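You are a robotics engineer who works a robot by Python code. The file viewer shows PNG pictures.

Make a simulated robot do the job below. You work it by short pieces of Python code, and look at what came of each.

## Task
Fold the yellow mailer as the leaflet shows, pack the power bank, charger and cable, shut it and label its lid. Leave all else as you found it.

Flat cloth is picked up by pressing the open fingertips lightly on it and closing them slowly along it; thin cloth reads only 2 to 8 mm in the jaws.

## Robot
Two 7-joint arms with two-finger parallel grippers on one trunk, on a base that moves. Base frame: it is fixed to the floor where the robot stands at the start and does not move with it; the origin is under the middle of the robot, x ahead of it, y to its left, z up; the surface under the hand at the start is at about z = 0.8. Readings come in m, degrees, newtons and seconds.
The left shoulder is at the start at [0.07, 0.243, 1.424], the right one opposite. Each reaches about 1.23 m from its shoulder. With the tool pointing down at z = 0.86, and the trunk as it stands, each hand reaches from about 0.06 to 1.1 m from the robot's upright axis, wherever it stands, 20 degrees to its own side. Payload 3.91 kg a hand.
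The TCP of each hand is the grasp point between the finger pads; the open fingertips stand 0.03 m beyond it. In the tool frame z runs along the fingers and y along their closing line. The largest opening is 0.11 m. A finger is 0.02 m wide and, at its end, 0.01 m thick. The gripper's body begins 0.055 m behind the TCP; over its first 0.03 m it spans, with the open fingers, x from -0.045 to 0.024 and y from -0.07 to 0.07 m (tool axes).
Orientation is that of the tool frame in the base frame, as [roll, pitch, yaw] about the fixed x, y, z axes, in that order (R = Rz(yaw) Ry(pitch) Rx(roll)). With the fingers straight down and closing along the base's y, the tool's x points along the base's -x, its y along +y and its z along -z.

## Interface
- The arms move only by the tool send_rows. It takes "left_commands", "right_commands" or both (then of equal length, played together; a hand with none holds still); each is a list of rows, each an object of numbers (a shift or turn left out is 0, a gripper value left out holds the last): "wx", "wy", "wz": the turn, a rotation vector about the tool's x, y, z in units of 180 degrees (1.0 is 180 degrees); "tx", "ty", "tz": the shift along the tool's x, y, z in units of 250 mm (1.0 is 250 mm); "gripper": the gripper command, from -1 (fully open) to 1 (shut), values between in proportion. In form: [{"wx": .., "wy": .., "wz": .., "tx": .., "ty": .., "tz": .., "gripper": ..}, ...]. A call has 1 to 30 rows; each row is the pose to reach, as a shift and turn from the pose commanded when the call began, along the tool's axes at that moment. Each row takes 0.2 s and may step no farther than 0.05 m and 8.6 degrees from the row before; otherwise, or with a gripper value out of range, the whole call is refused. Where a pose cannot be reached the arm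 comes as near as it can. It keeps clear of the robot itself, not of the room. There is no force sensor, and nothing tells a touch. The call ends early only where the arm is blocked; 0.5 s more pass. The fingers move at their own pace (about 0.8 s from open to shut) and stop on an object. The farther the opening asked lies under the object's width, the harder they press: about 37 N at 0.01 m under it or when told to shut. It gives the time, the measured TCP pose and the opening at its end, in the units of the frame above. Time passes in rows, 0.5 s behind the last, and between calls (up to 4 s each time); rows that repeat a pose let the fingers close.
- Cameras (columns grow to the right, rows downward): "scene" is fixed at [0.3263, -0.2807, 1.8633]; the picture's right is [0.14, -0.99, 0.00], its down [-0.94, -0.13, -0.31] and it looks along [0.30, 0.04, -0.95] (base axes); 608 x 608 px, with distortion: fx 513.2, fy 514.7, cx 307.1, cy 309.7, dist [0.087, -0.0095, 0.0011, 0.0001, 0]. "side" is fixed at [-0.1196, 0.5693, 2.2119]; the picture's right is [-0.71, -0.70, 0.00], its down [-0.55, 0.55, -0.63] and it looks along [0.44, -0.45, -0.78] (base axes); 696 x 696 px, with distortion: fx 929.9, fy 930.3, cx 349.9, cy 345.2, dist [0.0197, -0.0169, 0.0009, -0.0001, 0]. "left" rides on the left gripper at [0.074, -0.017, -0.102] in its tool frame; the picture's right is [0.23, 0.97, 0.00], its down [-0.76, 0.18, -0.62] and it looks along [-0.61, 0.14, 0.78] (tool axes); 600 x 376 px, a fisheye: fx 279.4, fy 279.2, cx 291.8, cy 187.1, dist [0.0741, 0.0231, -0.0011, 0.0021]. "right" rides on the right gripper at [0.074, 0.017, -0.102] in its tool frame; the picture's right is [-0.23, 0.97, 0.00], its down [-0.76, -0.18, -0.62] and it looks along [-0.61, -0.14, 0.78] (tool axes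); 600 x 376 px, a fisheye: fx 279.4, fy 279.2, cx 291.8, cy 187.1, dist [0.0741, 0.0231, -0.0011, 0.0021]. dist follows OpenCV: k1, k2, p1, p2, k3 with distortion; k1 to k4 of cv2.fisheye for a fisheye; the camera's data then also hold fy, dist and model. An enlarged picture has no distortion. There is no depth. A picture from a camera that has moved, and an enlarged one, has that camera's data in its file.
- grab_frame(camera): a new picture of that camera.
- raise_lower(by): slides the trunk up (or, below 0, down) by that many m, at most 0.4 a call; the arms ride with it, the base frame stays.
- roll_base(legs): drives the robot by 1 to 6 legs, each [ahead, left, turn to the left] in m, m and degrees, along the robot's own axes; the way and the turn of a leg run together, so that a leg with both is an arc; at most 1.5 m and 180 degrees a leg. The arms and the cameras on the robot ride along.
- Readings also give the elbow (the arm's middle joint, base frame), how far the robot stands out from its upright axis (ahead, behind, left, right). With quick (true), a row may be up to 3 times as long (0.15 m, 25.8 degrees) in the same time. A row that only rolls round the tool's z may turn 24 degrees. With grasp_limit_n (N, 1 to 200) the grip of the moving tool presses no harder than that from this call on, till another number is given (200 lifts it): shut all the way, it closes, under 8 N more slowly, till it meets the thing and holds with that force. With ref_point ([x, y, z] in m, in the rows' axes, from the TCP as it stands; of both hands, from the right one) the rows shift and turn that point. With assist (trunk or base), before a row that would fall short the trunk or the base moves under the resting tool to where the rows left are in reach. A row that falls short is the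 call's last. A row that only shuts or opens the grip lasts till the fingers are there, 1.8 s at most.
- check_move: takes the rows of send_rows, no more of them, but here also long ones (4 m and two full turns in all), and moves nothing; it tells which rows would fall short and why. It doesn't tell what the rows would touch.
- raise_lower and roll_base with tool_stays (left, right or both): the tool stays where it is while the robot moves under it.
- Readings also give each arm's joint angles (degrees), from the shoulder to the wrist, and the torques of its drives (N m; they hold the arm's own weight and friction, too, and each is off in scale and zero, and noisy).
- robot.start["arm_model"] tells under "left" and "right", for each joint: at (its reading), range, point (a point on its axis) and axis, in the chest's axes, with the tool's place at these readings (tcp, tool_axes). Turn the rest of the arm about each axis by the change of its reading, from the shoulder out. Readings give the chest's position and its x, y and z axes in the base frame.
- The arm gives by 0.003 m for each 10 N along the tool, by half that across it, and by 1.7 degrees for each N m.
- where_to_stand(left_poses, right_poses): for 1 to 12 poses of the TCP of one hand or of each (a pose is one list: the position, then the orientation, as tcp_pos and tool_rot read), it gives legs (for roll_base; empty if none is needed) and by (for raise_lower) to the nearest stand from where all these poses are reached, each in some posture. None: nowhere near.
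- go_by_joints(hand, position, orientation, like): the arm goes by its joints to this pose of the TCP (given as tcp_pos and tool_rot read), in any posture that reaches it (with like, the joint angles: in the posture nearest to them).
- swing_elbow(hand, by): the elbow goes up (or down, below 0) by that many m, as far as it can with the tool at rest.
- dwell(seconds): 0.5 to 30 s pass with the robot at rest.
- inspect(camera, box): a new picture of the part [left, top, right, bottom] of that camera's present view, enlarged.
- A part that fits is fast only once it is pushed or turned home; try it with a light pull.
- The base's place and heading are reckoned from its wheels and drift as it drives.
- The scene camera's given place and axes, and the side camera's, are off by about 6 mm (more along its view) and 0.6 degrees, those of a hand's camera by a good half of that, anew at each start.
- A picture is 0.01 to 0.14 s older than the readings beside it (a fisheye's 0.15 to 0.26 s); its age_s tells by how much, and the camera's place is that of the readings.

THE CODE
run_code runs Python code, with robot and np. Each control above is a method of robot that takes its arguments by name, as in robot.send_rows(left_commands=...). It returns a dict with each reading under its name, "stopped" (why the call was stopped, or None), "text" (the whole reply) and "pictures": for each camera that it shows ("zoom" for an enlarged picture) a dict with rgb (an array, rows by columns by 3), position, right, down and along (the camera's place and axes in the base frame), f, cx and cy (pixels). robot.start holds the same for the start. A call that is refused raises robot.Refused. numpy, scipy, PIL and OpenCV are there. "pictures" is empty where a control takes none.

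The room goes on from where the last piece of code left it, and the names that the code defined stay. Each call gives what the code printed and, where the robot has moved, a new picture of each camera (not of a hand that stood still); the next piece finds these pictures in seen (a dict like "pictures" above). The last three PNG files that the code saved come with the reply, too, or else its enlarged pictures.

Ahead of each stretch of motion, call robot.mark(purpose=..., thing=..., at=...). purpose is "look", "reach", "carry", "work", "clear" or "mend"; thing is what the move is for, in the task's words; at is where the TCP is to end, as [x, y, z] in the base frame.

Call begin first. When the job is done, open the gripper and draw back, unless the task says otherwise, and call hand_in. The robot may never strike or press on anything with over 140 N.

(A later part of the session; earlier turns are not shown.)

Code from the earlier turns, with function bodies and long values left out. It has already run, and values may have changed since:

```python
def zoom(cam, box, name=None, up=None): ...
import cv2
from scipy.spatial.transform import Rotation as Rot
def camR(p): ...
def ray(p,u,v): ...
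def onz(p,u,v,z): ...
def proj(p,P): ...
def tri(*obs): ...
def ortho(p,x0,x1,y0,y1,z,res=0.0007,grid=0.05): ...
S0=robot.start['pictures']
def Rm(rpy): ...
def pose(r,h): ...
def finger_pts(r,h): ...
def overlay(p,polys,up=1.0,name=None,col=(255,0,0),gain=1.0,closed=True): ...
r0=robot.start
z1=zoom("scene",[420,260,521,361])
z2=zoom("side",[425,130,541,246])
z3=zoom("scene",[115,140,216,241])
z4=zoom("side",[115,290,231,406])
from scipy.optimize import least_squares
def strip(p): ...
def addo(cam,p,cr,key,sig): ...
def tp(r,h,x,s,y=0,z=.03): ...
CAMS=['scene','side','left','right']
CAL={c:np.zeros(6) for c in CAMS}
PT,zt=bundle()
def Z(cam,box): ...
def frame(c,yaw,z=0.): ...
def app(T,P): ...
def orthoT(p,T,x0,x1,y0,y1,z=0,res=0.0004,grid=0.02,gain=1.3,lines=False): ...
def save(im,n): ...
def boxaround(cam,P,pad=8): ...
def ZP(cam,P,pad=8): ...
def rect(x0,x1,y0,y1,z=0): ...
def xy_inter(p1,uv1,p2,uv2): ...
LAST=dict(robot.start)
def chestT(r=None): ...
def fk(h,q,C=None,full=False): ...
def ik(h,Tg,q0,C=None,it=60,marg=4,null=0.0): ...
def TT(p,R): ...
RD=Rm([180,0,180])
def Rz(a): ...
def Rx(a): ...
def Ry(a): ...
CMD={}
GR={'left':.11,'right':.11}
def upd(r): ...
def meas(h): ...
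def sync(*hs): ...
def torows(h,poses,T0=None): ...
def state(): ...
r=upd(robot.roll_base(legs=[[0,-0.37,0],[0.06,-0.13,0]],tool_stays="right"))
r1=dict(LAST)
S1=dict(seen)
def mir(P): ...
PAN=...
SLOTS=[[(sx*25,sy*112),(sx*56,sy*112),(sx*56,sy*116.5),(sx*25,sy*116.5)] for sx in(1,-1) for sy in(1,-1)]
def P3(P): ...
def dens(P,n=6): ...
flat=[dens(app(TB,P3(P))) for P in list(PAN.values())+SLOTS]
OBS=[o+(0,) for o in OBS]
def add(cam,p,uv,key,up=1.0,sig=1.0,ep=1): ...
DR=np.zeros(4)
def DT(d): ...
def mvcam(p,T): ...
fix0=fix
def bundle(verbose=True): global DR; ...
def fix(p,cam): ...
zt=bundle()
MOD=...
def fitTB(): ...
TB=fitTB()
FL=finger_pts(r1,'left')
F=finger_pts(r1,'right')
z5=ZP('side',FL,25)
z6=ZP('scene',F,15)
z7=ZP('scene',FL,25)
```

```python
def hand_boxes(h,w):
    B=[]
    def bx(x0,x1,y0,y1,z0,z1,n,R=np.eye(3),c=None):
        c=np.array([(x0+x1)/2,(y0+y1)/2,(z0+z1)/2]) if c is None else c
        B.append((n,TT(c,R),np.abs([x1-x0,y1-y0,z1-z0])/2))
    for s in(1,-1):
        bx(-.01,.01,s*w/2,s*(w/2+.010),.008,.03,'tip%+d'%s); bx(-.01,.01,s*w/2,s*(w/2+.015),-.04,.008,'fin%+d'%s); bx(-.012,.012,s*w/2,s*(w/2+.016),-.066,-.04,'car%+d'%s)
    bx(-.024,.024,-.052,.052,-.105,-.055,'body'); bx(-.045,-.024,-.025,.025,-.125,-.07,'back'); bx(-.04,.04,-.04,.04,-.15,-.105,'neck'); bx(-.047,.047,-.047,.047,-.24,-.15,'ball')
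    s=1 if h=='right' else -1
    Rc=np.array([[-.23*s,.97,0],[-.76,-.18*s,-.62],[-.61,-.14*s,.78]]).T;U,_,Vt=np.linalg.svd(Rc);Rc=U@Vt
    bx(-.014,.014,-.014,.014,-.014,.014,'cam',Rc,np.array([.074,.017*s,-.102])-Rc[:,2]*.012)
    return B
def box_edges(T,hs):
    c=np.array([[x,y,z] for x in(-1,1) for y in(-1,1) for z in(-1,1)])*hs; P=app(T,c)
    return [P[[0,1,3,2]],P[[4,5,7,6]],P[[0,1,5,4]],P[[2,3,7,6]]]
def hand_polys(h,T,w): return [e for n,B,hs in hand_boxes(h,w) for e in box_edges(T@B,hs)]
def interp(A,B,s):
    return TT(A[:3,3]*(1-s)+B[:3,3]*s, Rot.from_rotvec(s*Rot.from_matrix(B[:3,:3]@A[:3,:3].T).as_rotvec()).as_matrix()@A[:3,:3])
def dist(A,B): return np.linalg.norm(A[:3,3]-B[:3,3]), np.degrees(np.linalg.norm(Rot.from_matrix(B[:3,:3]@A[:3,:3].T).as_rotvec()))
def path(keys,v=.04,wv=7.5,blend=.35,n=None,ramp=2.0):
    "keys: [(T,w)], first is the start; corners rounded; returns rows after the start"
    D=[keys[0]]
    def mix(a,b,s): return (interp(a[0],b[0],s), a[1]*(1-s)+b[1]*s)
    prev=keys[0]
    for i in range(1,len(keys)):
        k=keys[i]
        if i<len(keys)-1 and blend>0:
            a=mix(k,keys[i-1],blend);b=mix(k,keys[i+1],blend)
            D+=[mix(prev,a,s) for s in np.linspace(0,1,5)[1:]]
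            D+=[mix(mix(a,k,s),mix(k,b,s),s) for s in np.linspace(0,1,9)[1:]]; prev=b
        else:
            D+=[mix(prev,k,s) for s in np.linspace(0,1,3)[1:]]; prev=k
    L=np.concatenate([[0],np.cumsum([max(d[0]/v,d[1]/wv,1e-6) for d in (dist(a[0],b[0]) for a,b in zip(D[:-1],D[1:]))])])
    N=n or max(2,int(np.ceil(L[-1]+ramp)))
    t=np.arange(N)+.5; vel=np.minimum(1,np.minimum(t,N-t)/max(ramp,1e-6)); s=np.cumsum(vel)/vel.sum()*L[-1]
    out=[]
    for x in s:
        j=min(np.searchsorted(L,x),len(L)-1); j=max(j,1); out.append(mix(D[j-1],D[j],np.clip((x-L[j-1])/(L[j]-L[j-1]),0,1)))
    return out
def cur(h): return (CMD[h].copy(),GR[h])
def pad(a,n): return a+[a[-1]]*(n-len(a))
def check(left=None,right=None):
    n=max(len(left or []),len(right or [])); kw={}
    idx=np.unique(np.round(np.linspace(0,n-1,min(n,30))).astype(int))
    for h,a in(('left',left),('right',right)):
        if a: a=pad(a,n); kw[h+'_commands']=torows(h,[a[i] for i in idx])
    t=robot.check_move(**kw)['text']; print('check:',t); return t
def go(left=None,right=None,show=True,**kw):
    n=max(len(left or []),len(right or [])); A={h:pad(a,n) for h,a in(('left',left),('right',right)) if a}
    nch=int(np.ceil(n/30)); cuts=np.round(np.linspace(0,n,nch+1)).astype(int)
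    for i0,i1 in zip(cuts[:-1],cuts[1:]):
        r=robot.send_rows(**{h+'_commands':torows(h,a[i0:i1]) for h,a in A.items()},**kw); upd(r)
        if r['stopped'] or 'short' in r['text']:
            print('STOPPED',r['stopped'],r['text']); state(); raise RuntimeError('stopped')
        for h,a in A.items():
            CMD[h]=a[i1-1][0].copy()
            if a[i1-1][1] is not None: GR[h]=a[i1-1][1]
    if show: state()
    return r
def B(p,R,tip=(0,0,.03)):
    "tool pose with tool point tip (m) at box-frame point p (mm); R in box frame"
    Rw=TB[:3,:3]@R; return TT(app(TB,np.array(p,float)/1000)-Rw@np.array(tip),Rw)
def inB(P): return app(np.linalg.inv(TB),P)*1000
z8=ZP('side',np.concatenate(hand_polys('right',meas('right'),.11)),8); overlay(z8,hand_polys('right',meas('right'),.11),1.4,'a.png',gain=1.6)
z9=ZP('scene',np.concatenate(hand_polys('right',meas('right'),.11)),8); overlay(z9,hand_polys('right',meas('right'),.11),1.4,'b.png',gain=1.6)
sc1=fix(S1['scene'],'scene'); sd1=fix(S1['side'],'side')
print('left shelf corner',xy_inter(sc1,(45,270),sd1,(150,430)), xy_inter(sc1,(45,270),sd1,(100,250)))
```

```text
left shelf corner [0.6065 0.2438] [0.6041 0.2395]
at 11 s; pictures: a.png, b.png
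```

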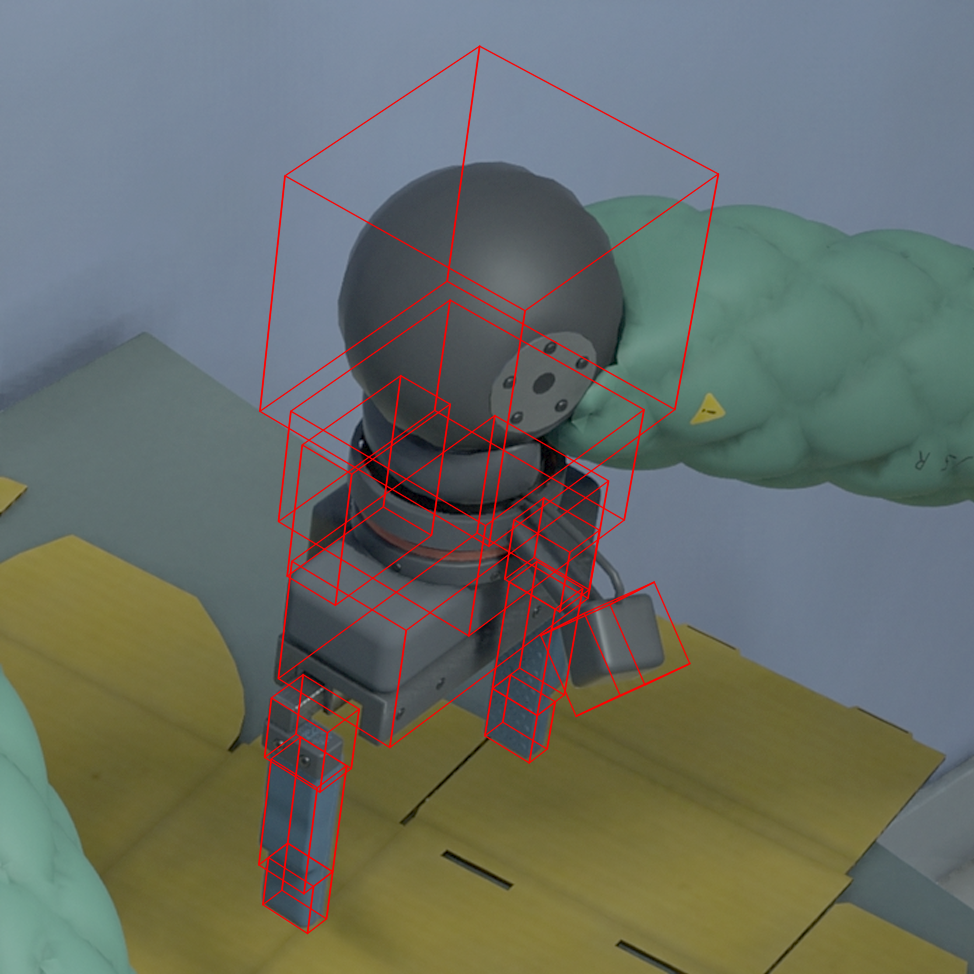

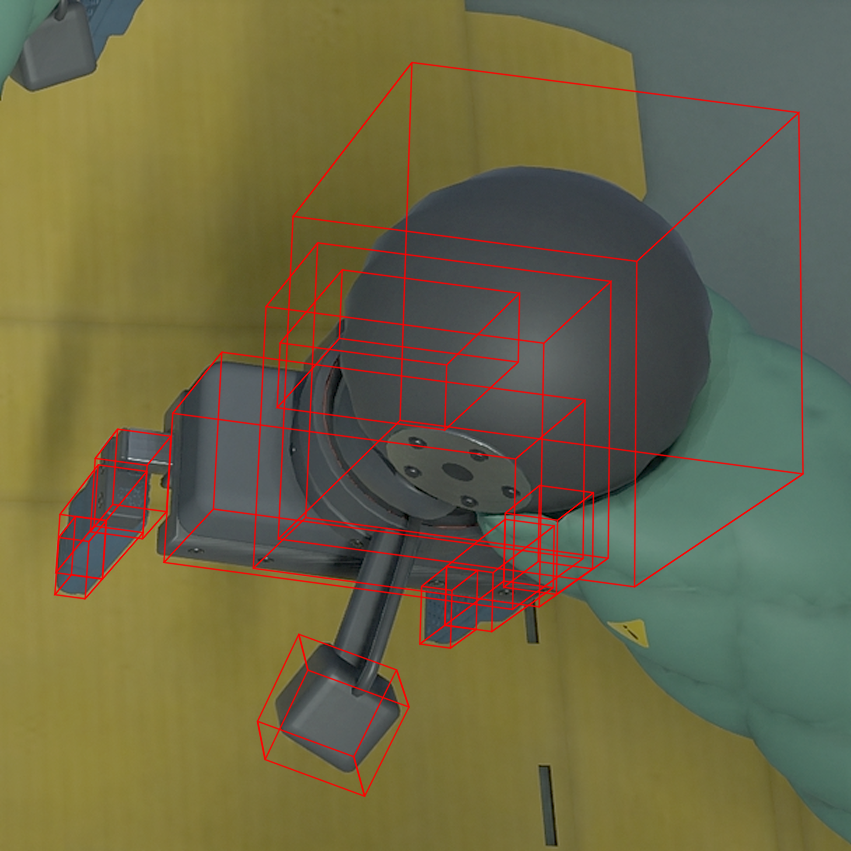

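```python
# folded model of the mailer
HINGE={'front':('base',(-76.8,0),(0,1,0)),'back':('base',(76.8,0),(0,-1,0)),'lid':('back',(154.5,0),(0,-1,0)),'flap':('lid',(310.5,0),(0,-1,0))}
for s,n in((1,'L'),(-1,'R')):
    for k_,par,y in[('out','base',124.5),('top','out'+n,203),('in','top'+n,213),('ef','front',118),('eb','back',118),('dust','lid',110.5),('lock','flap',121.5)]:
        HINGE[k_+n]=(par,(0,s*y),(s,0,0))
ANG={k_:0. for k_ in HINGE}; HZ=-.00085
def panelT(k_,A,T0=None):
    if k_=='base': return TB if T0 is None else T0
    par,c,ax=HINGE[k_]; R=Rot.from_rotvec(np.radians(A[k_])*np.array(ax,float)).as_matrix(); p=np.array([c[0]/1000,c[1]/1000,HZ])
    return panelT(par,A,T0)@TT(p-R@p,R)
def polys(A=None,keys=None,T0=None,n=6,z=HZ):
    A=ANG if A is None else A
    return [dens(app(panelT(k_,A,T0),P3(PAN[k_])+[0,0,z]),n) for k_ in (keys or PAN)]
PS={}
for k_,P in PAN.items():
    P=np.array(P,np.float32); g=np.array([(x,y) for x in np.arange(P[:,0].min(),P[:,0].max(),4) for y in np.arange(P[:,1].min(),P[:,1].max(),4) if cv2.pointPolygonTest(P,(float(x),float(y)),False)>0]).reshape(-1,2)
    ed=np.concatenate([a+(b-a)*np.linspace(0,1,int(np.linalg.norm(b-a)/2)+2)[:,None] for a,b in zip(P,np.roll(P,-1,0))])
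    PS[k_]=P3(np.concatenate([g,ed]))+[0,0,HZ]
def sdf(P,T,hs,n=''):
    q=(P-T[:3,3])@T[:3,:3]
    if n=='ball': return np.linalg.norm(q,axis=1)-.05
    if n=='neck':
        d=np.stack([np.hypot(q[:,0],q[:,1])-.04,np.abs(q[:,2])-hs[2]],1)
    else: d=np.abs(q)-hs
    return np.linalg.norm(np.maximum(d,0),axis=1)+np.minimum(d.max(1),0)
def clear(h,T,w,A=None,lim=8,skip=()):
    A=ANG if A is None else A; out=[]; HB=hand_boxes(h,w)
    for k_ in PAN:
        if k_ in skip: continue
        P=app(panelT(k_,A),PS[k_]); best=min((sdf(P,T@Bx,hs,n).min()*1000-.85,n) for n,Bx,hs in HB)
        if best[0]<lim: out.append((k_,best[1],round(best[0],1)))
    return out
def hpts(h,T,w):
    g=np.array([[x,y,z] for x in(-1,0,1) for y in(-1,-.5,0,.5,1) for z in(-1,0,1)],float); out=[]
    for n,Bx,hs in hand_boxes(h,w):
        if n=='ball': q=g[np.abs(g).sum(1)>0]; q=q/np.linalg.norm(q,axis=1)[:,None]*.05
        elif n=='neck': q=g*hs; r_=np.maximum(np.hypot(q[:,0],q[:,1])/.04,1); q[:,:2]/=r_[:,None]
        else: q=g*hs
        out.append(app(T@Bx,q))
    return np.concatenate(out)
def hh(L,R):
    P=hpts('left',*L); Q=hpts('right',*R)
    return round(1000*min(min(sdf(P,R[0]@Bx,hs,n).min() for n,Bx,hs in hand_boxes('right',R[1])),min(sdf(Q,L[0]@Bx,hs,n).min() for n,Bx,hs in hand_boxes('left',L[1]))))
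def hhpath(a,b):
    n=max(len(a),len(b)); return [hh(x,y) for x,y in zip(pad(a,n),pad(b,n))]
RX=Rz(-90)@RD     # closing along X, camera on the left; -y finger is the front one
holdR=lambda z:(B([40,-50,z],RD),.11)
RF=Ry(-2.5)@RX
def padF(X,Zz,w=.09,Y=70): return (B([X,Y,Zz],RF,(0,-w/2,.03)),w)
pr=path([cur('right'),holdR(50),holdR(4)])
pl=path([cur('left'),(B([60,175,125],Rz(-45)@RD),.10),padF(-160,70,Y=95),padF(-160,6)])
print(len(pr),len(pl),hhpath(pl,pr))
robot.mark(purpose="reach",thing="yellow mailer",at=list(map(float,pl[-1][0][:3,3])))
r=upd(robot.swing_elbow(hand='left',by=0.25)); r=upd(robot.swing_elbow(hand='right',by=0.2)); state()
check(pl,pr)
```

```text
8 15 [97, 85, 92, 74, 74, 90, 98, 104, 101, 101, 92, 77, 64, 57, 54]
left tcp [ 0.8527 -0.4214  0.947 ] rpy [179.9, -0.2, 179.9] w 0.1098 meas-cmd mm [-0.7 -0.6 -0.8] deg [0. 0. 0.] 
   q [63.4, 30.5, -82.5, 90.8, 66.7, -83.9, 60.0] elb [0.5632, -0.009, 1.2094]
right tcp [ 0.6269 -0.5385  1.0085] rpy [-180.0, -0.1, 179.9] w 0.1103 meas-cmd mm [-0.6  0.4 -0.9] deg [-0.1  0.   0. ] 
   q [62.3, 36.8, -86.1, 122.1, -116.0, 90.7, -95.7] elb [0.5343, -1.0324, 1.2139]
check: every row is in reach
at 16 s; pictures: scene, side
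```

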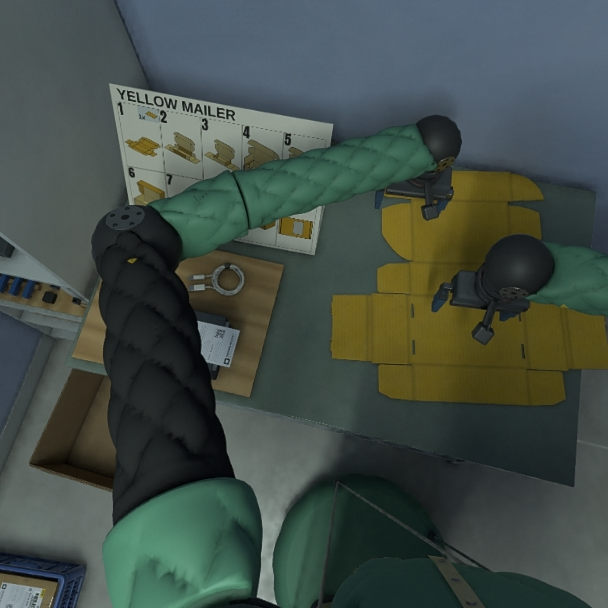

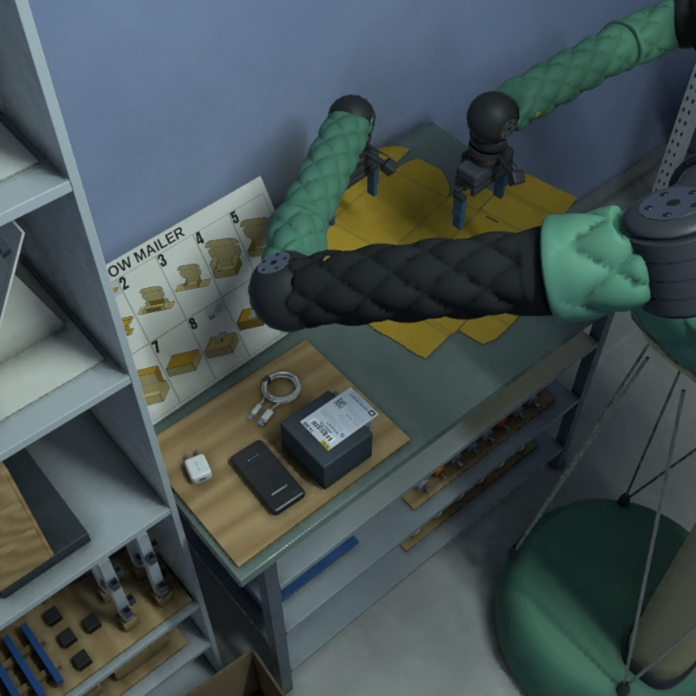

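```python
r=go(pl,pr)
print(LAST['left_joint torques'],LAST['right_joint torques'])
def grab(cam): return fix(robot.grab_frame(camera=cam)['pictures'][cam],cam)
pL=Z('left',[40,0,340,300])
overlay(pL,polys(z=0,n=12)+[finger_pts(LAST,'left')[4:]],1.6,'a.png',gain=1.5);
```

```text
left tcp [ 0.5221 -0.5324  0.8386] rpy [177.2, -0.2, 95.8] w 0.0901 meas-cmd mm [-2.1  0.4 -0.3] deg [ 0.2 -0.3 -0.2] 
   q [58.0, 25.9, -105.5, 116.6, 47.0, -80.1, 15.2] elb [0.5517, -0.0469, 1.1493]
right tcp [ 0.6888 -0.635   0.8357] rpy [-180.0, -0.2, -173.9] w 0.1103 meas-cmd mm [-3.4  0.9  0.8] deg [-0.   0.2  0.1] 
   q [55.5, 41.5, -91.2, 105.9, -122.7, 74.9, -116.9] elb [0.4839, -1.0693, 1.1783]
[31.95, -3.49, 15.36, 14.77, -0.08, -0.61, -0.01] [25.65, 6.39, 5.39, 10.69, 0.17, 0.7, 0.09]
at 20 s; pictures: scene, right, left, side, a.png
```

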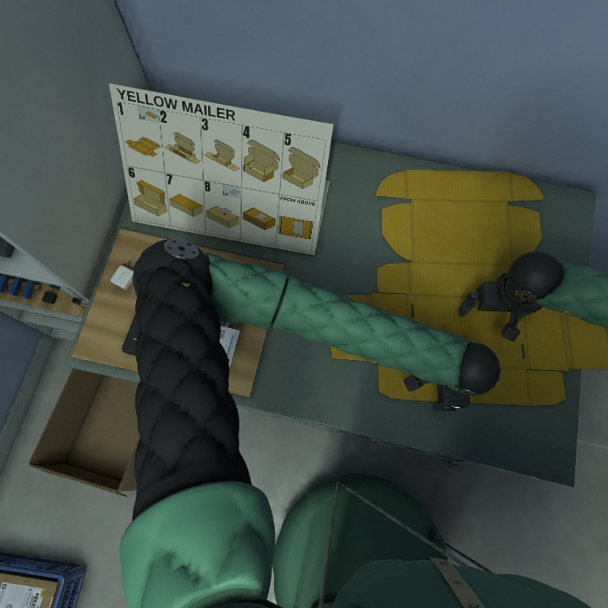

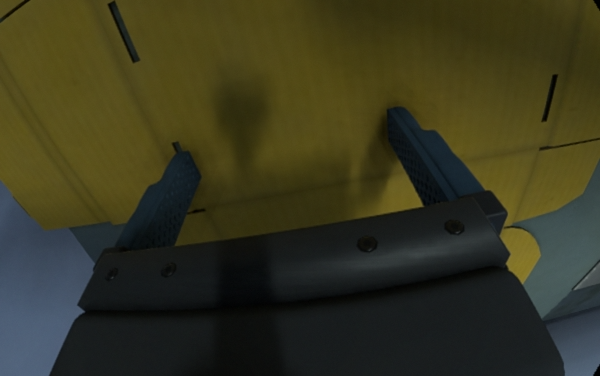

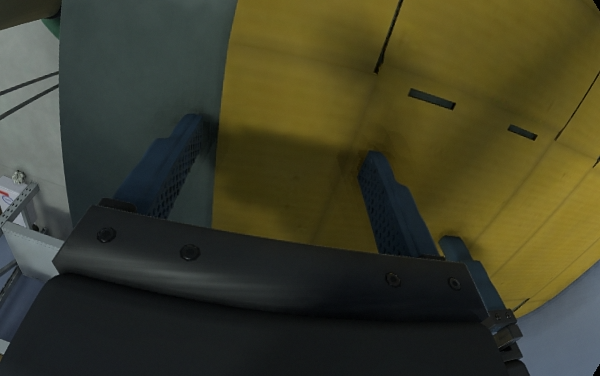

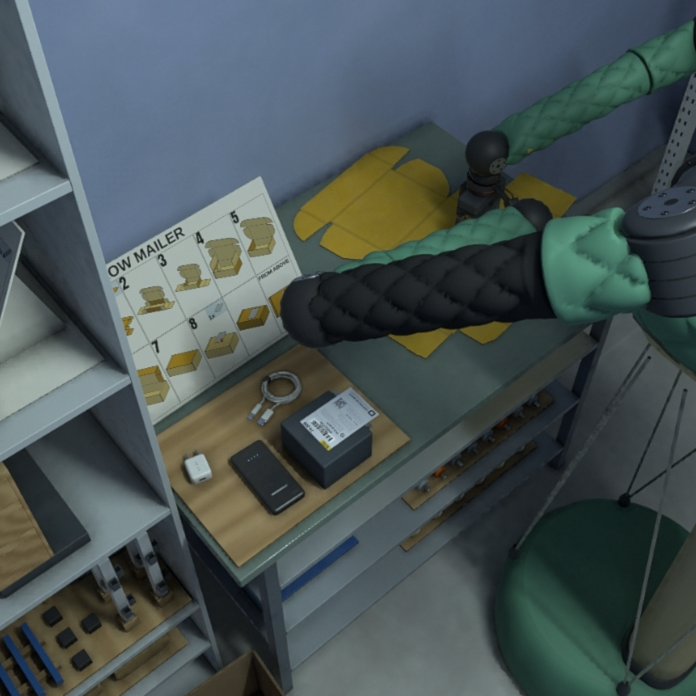

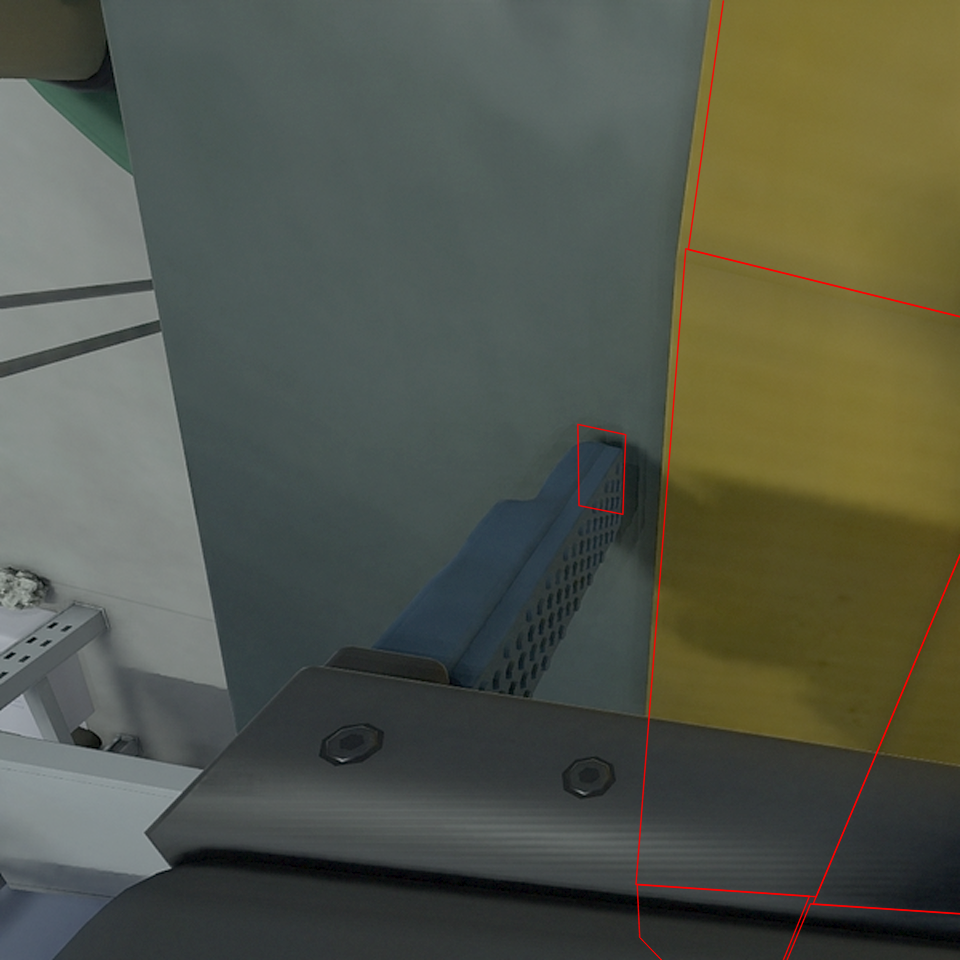

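```python
def relcam(p,r,h):
    t,R,w=pose(r,h); return R.T@(p['position']-t), R.T@p['along']
print(relcam(S0['left'],r0,'left'),relcam(S1['left'],r1,'left'),relcam(seen['left'],LAST,'left'))
zz=robot.inspect(camera='left',box=[140,80,260,200]); print(zz['text']); zz=zz['pictures']['zoom']
print(strip(zz),strip(seen['left']))
FL=finger_pts(LAST,'left')
overlay(fix(zz,'left'),polys(z=0,n=12)+[FL[4:]],1.4,'a.png',gain=1.7)
overlay(fix(seen['left'],'left'),polys(z=0,n=12)+[FL[4:],FL[:4]]+[app(TB,P3(s)) for s in SLOTS],2.5,'b.png',gain=1.7)
F=finger_pts(LAST,'right')
overlay(fix(seen['right'],'right'),polys(z=0,n=12)+[F[4:],F[:4]]+[app(TB,P3(s)) for s in SLOTS],2.5,'c.png',gain=1.9);
```

```text
(array([ 0.0748, -0.016 , -0.0999]), array([-0.6091,  0.1408,  0.7805])) (array([ 0.0735, -0.019 , -0.1016]), array([-0.6087,  0.1428,  0.7805])) (array([ 0.0738, -0.0162, -0.1038]), array([-0.6078,  0.143 ,  0.7811]))
4.32 times; it has an f, cx and cy of its own
{'position': array([ 0.4935, -0.4615,  0.9417]), 'right': array([0.9444, 0.325 , 0.0491]), 'down': array([ 0.2233, -0.7441,  0.6297]), 'along': array([ 0.2412, -0.5837, -0.7753]), 'f': 1206.6, 'cx': 737.8, 'cy': 530.2, 'age_s': 0.189} {'position': array([ 0.4935, -0.4615,  0.9417]), 'right': array([0.9444, 0.325 , 0.0491]), 'down': array([ 0.2233, -0.7441,  0.6297]), 'along': array([ 0.2412, -0.5837, -0.7753]), 'f': 279.4, 'cx': 291.8, 'cy': 187.1, 'fy': 279.2, 'dist': array([ 0.0741,  0.0231, -0.0011,  0.0021]), 'model': 'fisheye', 'age_s': 0.189}
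at 20 s; pictures: a.png, b.png, c.png
```

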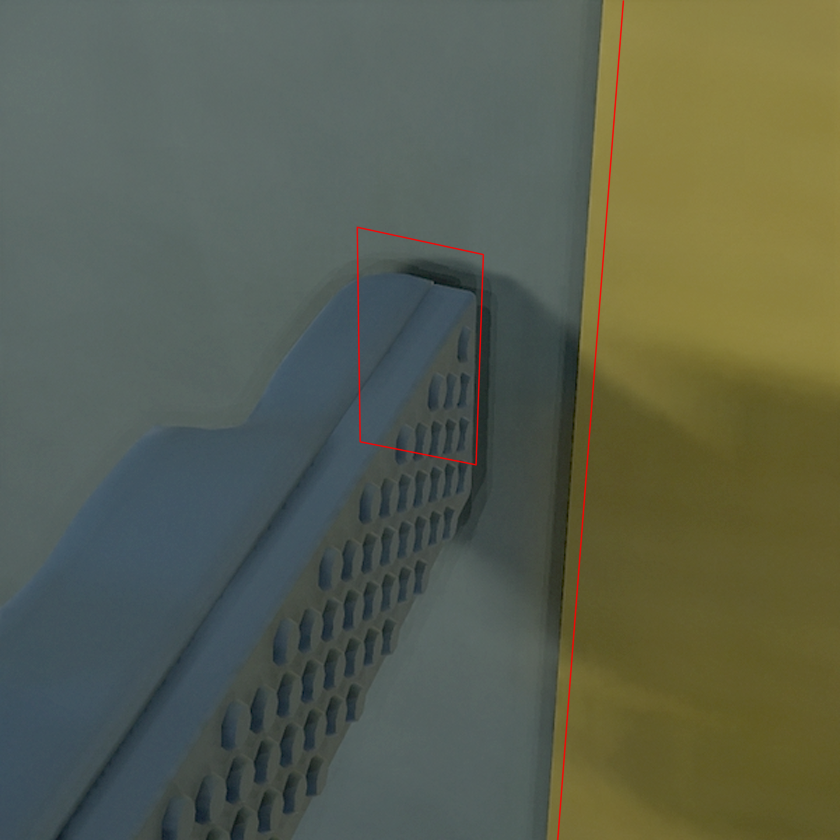

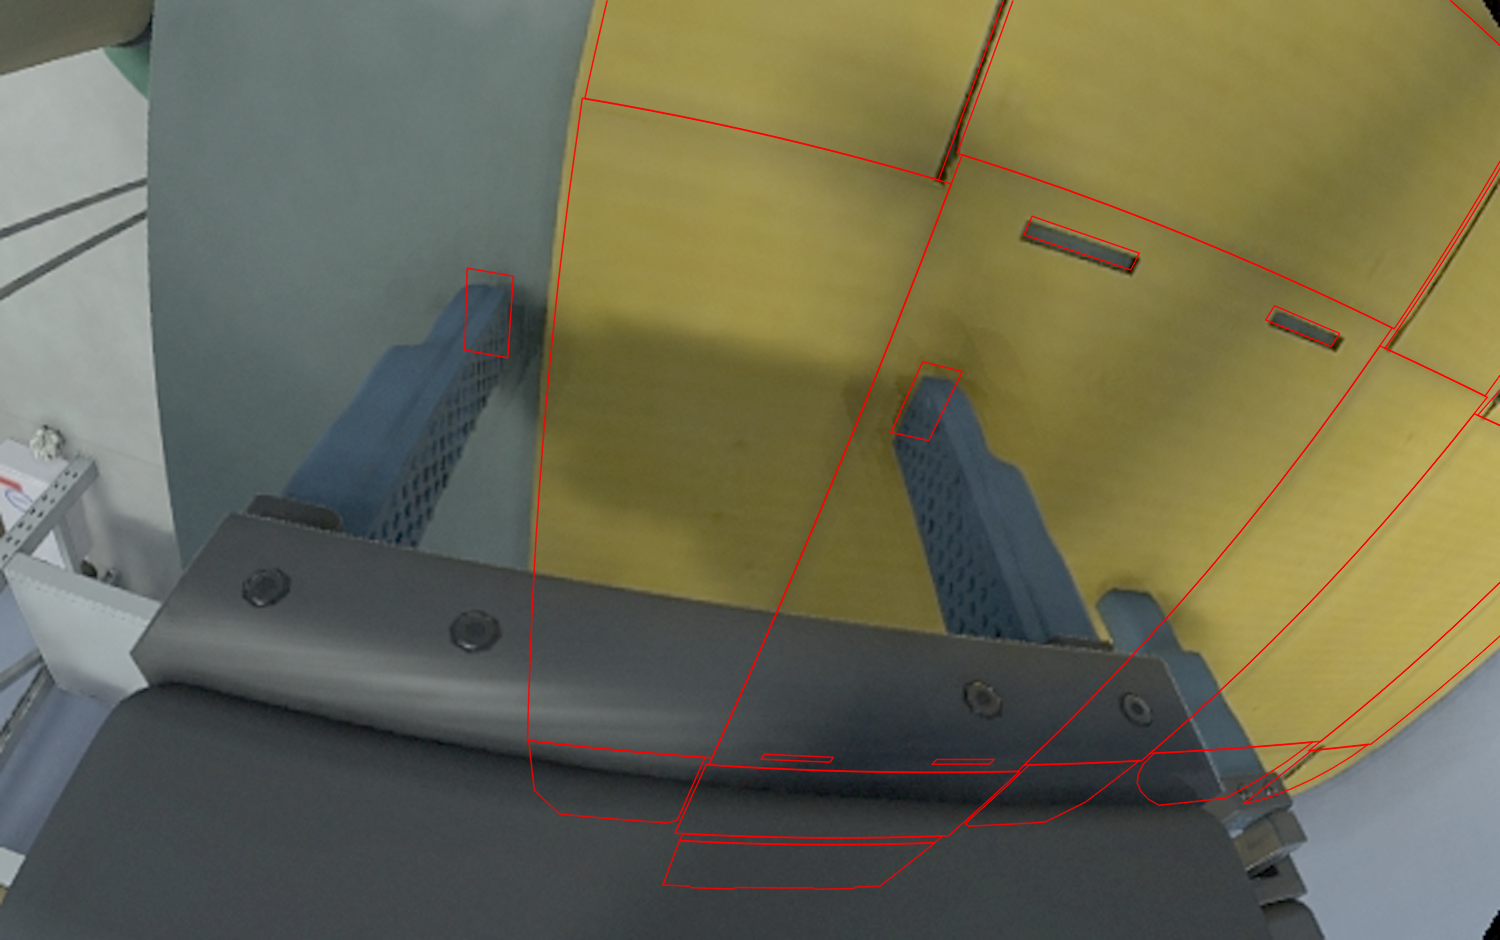

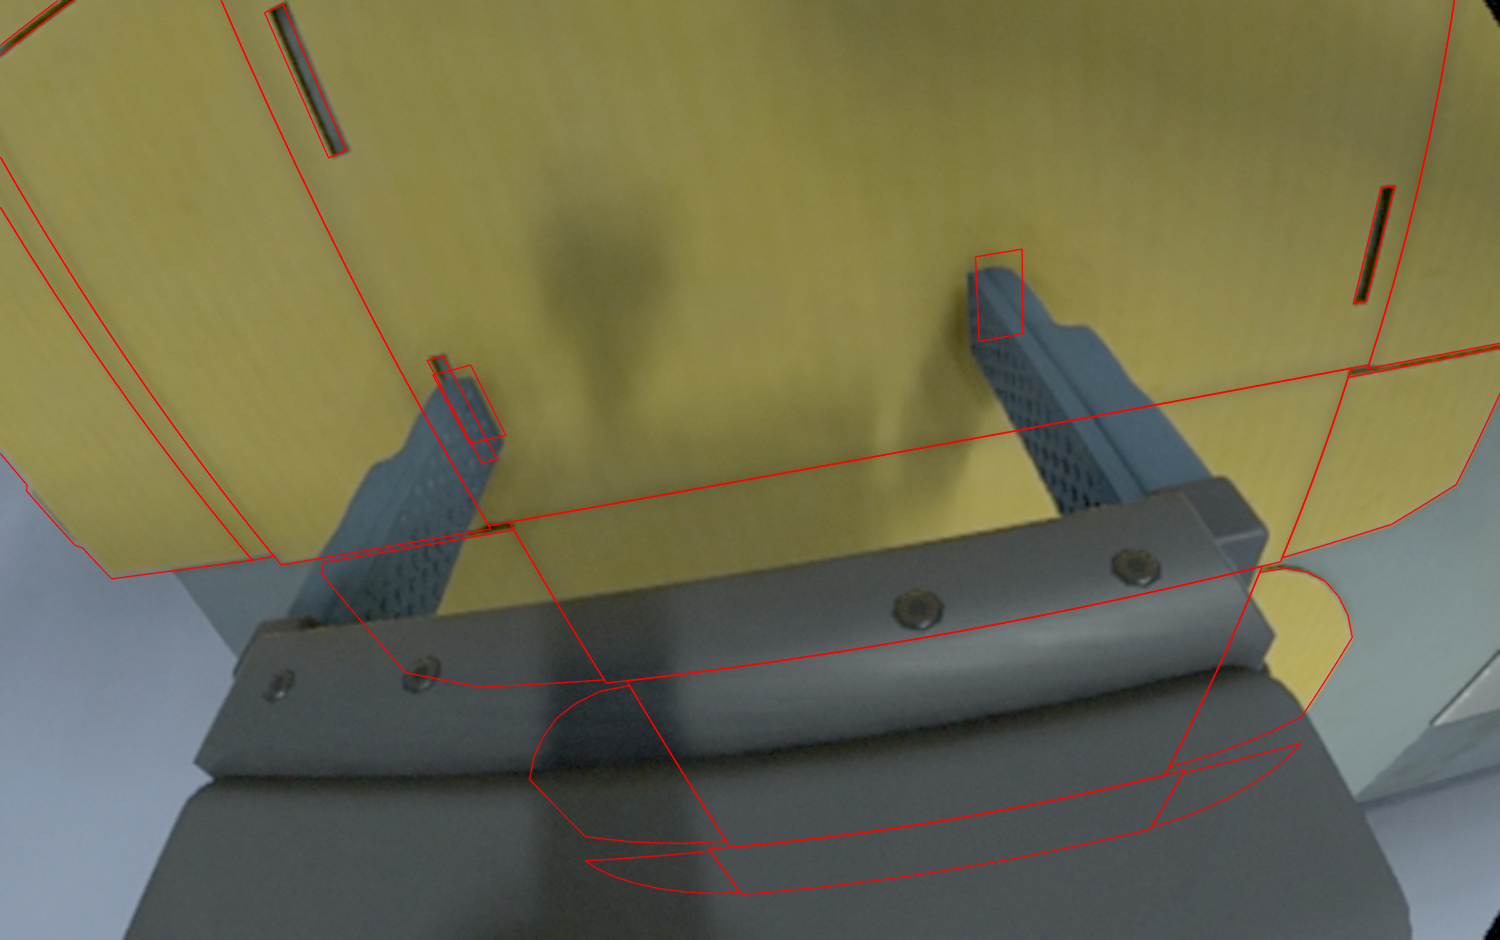

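```python
def camInTool(h):
    s=1 if h=='right' else -1; ph=np.radians(13.1)*s; ca=.6250
    al=np.array([-ca*np.cos(ph),-ca*np.sin(ph),np.sqrt(1-ca*ca)]); ri=np.array([-np.sin(ph),np.cos(ph),0]); return TT([.074,.0172*s,-.102],np.stack([ri,np.cross(al,ri),al],1))
def toolFromCam(p,h):
    U,_,Vt=np.linalg.svd(camR(p)); return TT(p['position'],U@Vt)@np.linalg.inv(camInTool(h))
S2=dict(seen); r2=dict(LAST)
for h in('left','right'):
    for S,r in((S0,r0),(S1,r1),(S2,r2)):
        T=toolFromCam(S[h],h); print(h,T[:3,3],Rot.from_matrix(T[:3,:3]).as_euler('xyz',degrees=True),(T[:3,3]-r[h+'_tcp_pos'])*1000,r[h+'_tool_rot'])
    print('vs cmd',(T[:3,3]-CMD[h][:3,3])*1000)
# replace finger observations by camera-derived poses
def tp2(S,h,w,x,s,z=.03): return app(toolFromCam(S[h],h),[x,s*w/2,z])
OBS=[o for o in OBS if isinstance(o[4],str)]
e=.0096;W=.11
add('scene',z1,(168,500),tp2(S0,'right',W,e,1),1.6,2,0); add('scene',z1,(762,582),tp2(S0,'right',W,e,-1),1.6,2,0)
add('side',z2,(320,822),tp2(S0,'right',W,e,1),1.4,2,0); add('side',z2,(569,541),tp2(S0,'right',W,-e,-1),1.4,2,0); add('side',z2,(634,580),tp2(S0,'right',W,e,-1),1.4,2,0)
for uv,x,s in [((968,273),e,1),((972,352),-e,1),((470,377),e,-1),((504,442),-e,-1)]: add('right',S0['right'],uv,tp2(S0,'right',W,x,s),2.5,.7,0)
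add('scene',z3,(708,680),tp2(S0,'left',W,e,-1),1.6,4,0); add('side',z4,(328,798),tp2(S0,'left',W,e,1),1.4,2,0)
for uv,x,s in [((460,283),e,-1),((460,360),-e,-1),((965,387),e,1),((932,450),-e,1)]: add('left',S0['left'],uv,tp2(S0,'left',W,x,s),2.5,.7,0)
add('left',zz,(476,293),tp2(S2,'left',.09,e,-1),1.4,2); add('left',zz,(470,495),tp2(S2,'left',.09,-e,-1),1.4,3)
for key,uv in dict(m_sLF=(1080,247),m_sLB=(1304,330)).items(): add('left',S2['left'],uv,key,2.5,.5)
for key,uv in dict(m_sRF=(306,80),m_sLB=(1374,245),m_iRB=(111,578),m_eB1=(1457,485),m_dL2=(1352,637)).items(): add('right',S2['right'],uv,key,2.5,.5)
zt=bundle(); TB=fitTB()
def prec(h): return toolFromCam(robot.grab_frame(camera=h)['pictures'][h],h)
for h in('left','right'):
    T=prec(h); w=LAST[h+'_gripper_width']; print(h,inB(app(T,[[0,-w/2,.03],[0,w/2,.03]])))
```

```text
left [0.7935 0.0741 0.9461] [179.9513  -0.1765 179.9859] [-0.8102  1.0685 -2.1128] [179.9, -0.2, 180.0]
left [ 0.8539 -0.4224  0.9474] [179.8961  -0.1874 179.9993] [ 0.4662 -1.6159 -0.4102] [179.9, -0.2, 179.9]
left [ 0.5231 -0.5324  0.8404] [177.1672  -0.2488  95.8861] [1.0465 0.0059 1.7543] [177.2, -0.2, 95.8]
vs cmd [-1.0456  0.4003  1.4885]
right [ 0.6274 -0.5418  1.0085] [179.9202  -0.2328 179.9832] [-1.7202  1.3205 -0.1237] [179.9, -0.1, -180.0]
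right [ 0.6274 -0.5381  1.009 ] [179.9686  -0.2736 179.9502] [-0.103   0.7921 -0.3617] [179.9, -0.1, 179.9]
right [ 0.6902 -0.6352  0.8348] [ 179.9912   -0.2715 -174.1343] [ 1.3871 -0.1812 -0.8522] [-180.0, -0.2, -173.9]
vs cmd [-1.9918  0.6967 -0.0837]
scene [ -0.5237   6.5852 -10.5172] [-0.8592  0.5587 -0.2263]
side [1.243  0.249  2.5814] [-0.2685  0.1442  0.0841]
left [ 3.3511 -2.4383  1.8525] [-0.0853  0.0442 -0.1281]
right [ 2.2882 -0.198   1.4491] [-0.087   0.1662  0.0387]
zt 0.8002286047810859 0.0005472348500562517 rms 0.5253226266464528 drift [-0.3991 -3.4576 -0.0611] 0.07027129449837372
right m_oLB [-1.0408  2.931 ]
[ 0.6458 -0.5897  5.9591] 0.0009634509200376895
left [[-159.544    69.9431    7.9362]
 [ -69.5542   69.8091   12.389 ]]
right [[  39.2027 -104.9708    4.6111]
 [  39.3826    5.3291    4.6281]]
at 20 s; pictures: none, as the robot has not moved
```

```python
def sync(*hs):
    for h in hs: CMD[h]=prec(h)
def state():
    for h in('left','right'):
        M=prec(h); w=LAST[h+'_gripper_width']; d=TB[:3,:3].T@(M[:3,3]-CMD[h][:3,3])
        print(h,'tipsB',np.round(inB(app(M,[[0,-w/2,.03],[0,w/2,.03]])),1).tolist(),'w',w,'dev mm',np.round(d*1000,1),'deg',np.round(TB[:3,:3].T@np.degrees(Rot.from_matrix(M[:3,:3]@CMD[h][:3,:3].T).as_rotvec()),1),'\n   q',LAST[h+'_joint angles'],'elb',LAST[h+'_elbow'],'tau',LAST[h+'_joint torques'])
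sync('left','right')
pr=[holdR(0),holdR(-4),holdR(-7)]
pl=[padF(-159,3),padF(-158,-1),padF(-156.5,-2.8),padF(-154.5,-2.8),padF(-152.5,-2.8),padF(-151,-2.8)]
robot.mark(purpose="reach",thing="front wall of the yellow mailer",at=list(map(float,pl[-1][0][:3,3])))
r=go(pl,pr)
zz=Z('left',[140,80,260,200]); overlay(zz,polys(z=0,n=12),1.4,'a.png',gain=1.7);
```

```text
left tipsB [[-154.2, 68.6, 0.2], [-64.1, 68.3, 2.8]] w 0.0901 dev mm [-2.7 -1.6  2.4] deg [ 0.   0.9 -0.2] 
   q [57.7, 26.0, -105.0, 114.8, 48.5, -78.6, 13.2] elb [0.549, -0.0473, 1.1481] tau [33.97, 1.43, 14.89, 7.76, -1.44, -0.31, 0.01]
right tipsB [[40.0, -105.0, 2.1], [40.2, 5.2, 2.0]] w 0.1102 dev mm [0.2 0.2 9.1] deg [-0.   0.1 -0.1] 
   q [55.3, 41.2, -91.1, 105.1, -122.7, 74.5, -117.3] elb [0.4816, -1.0633, 1.1781] tau [19.7, 4.76, 0.43, 3.39, -1.12, -0.7, 0.02]
at 22 s; pictures: scene, left, side, a.png
```

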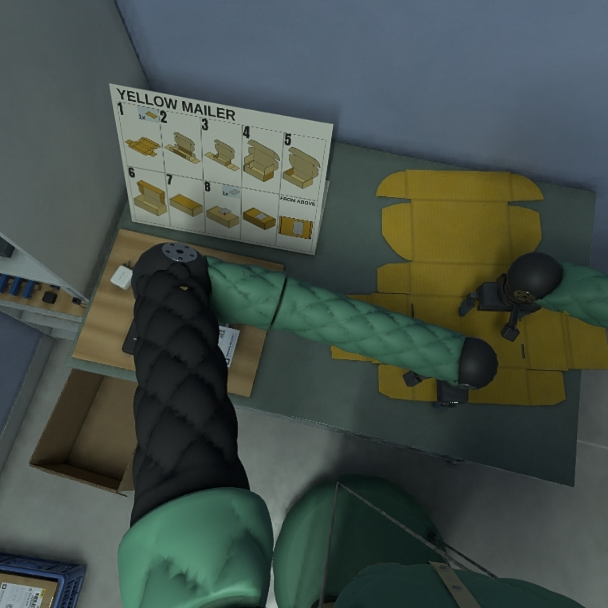

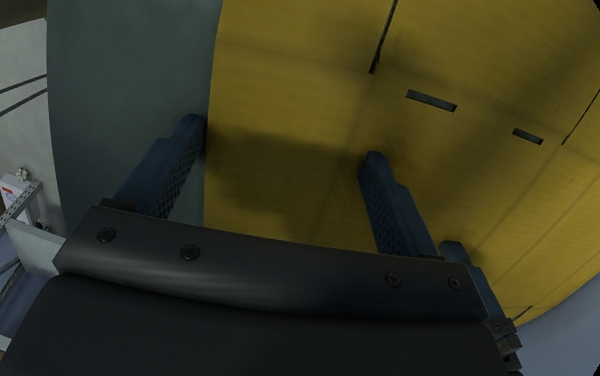

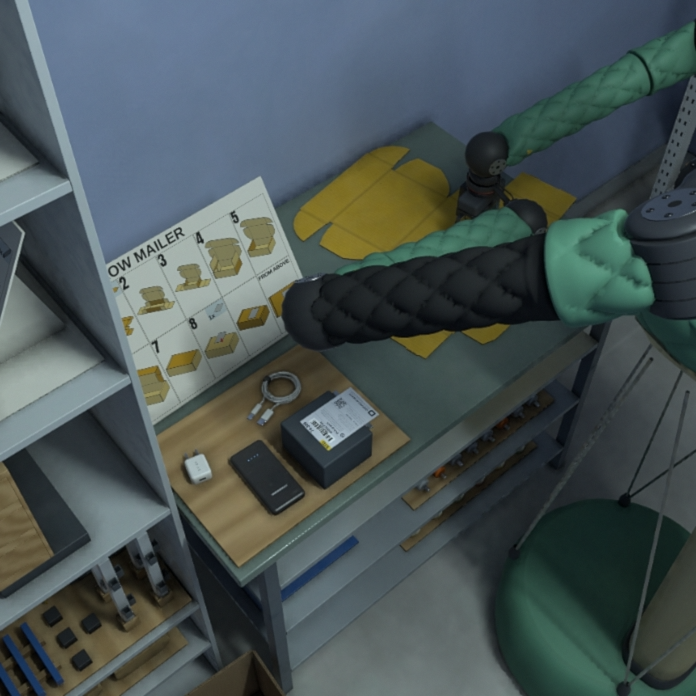

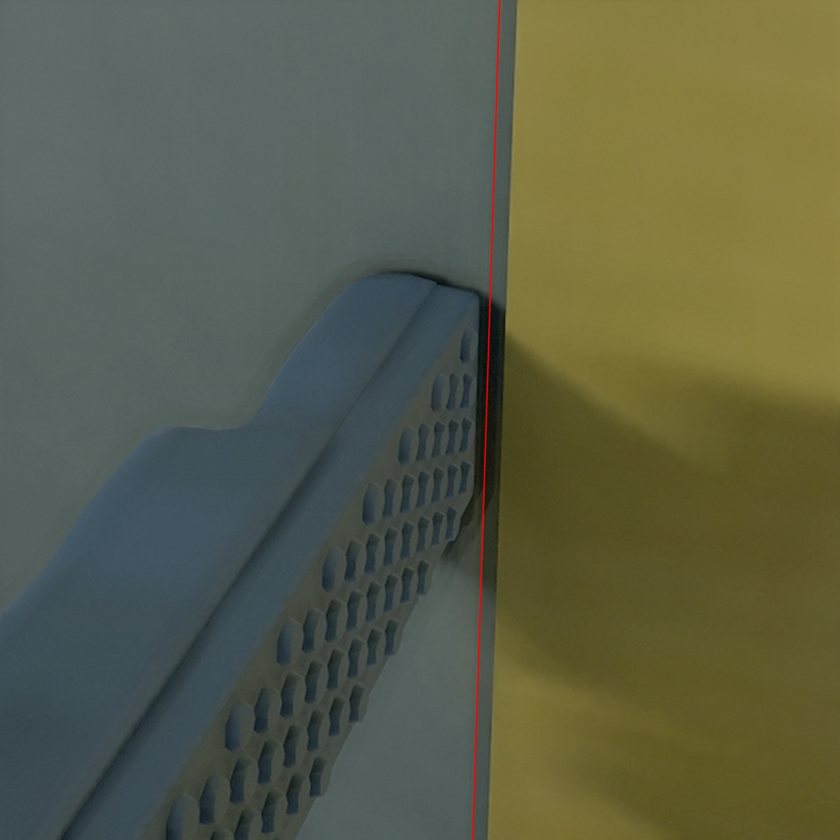

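```python
TB[2,3]=.8018
def arcF(th,R=72.5,w=.09): return padF(-76.8-R*np.cos(np.radians(th)),-1.5+R*np.sin(np.radians(th)),w)
pl=[padF(-150,-3.6),padF(-149,-3.0),padF(-149,-2.6)]+[arcF(t) for t in(1,3,6,10,15,20,25,28)]
robot.mark(purpose="work",thing="front wall of the yellow mailer",at=list(map(float,pl[-1][0][:3,3])))
r=go(pl)
zz=Z('left',[120,40,340,260]); A=dict(ANG,front=28); overlay(zz,polys(A,z=0,n=12),1.4,'a.png',gain=1.7);
```

```text
left tipsB [[-140.8, 69.6, 31.3], [-50.8, 69.4, 35.0]] w 0.09 dev mm [ 0.1 -0.5 -1.3] deg [-0.1  0.2 -0.1] 
   q [60.1, 26.6, -103.8, 117.0, 50.4, -80.1, 13.5] elb [0.555, -0.0447, 1.169] tau [33.07, -2.45, 15.73, 14.04, -0.24, -0.33, -0.16]
right tipsB [[43.0, -104.1, 0.3], [43.5, 5.6, 0.4]] w 0.1097 dev mm [3.2 0.7 8.9] deg [ 0.1 -0.1 -0.3] 
   q [55.3, 41.3, -91.1, 105.4, -123.1, 74.4, -116.8] elb [0.4808, -1.066, 1.1772] tau [17.19, 6.36, -1.38, 5.23, 0.11, 0.17, -0.01]
at 24 s; pictures: scene, left, side, a.png
```

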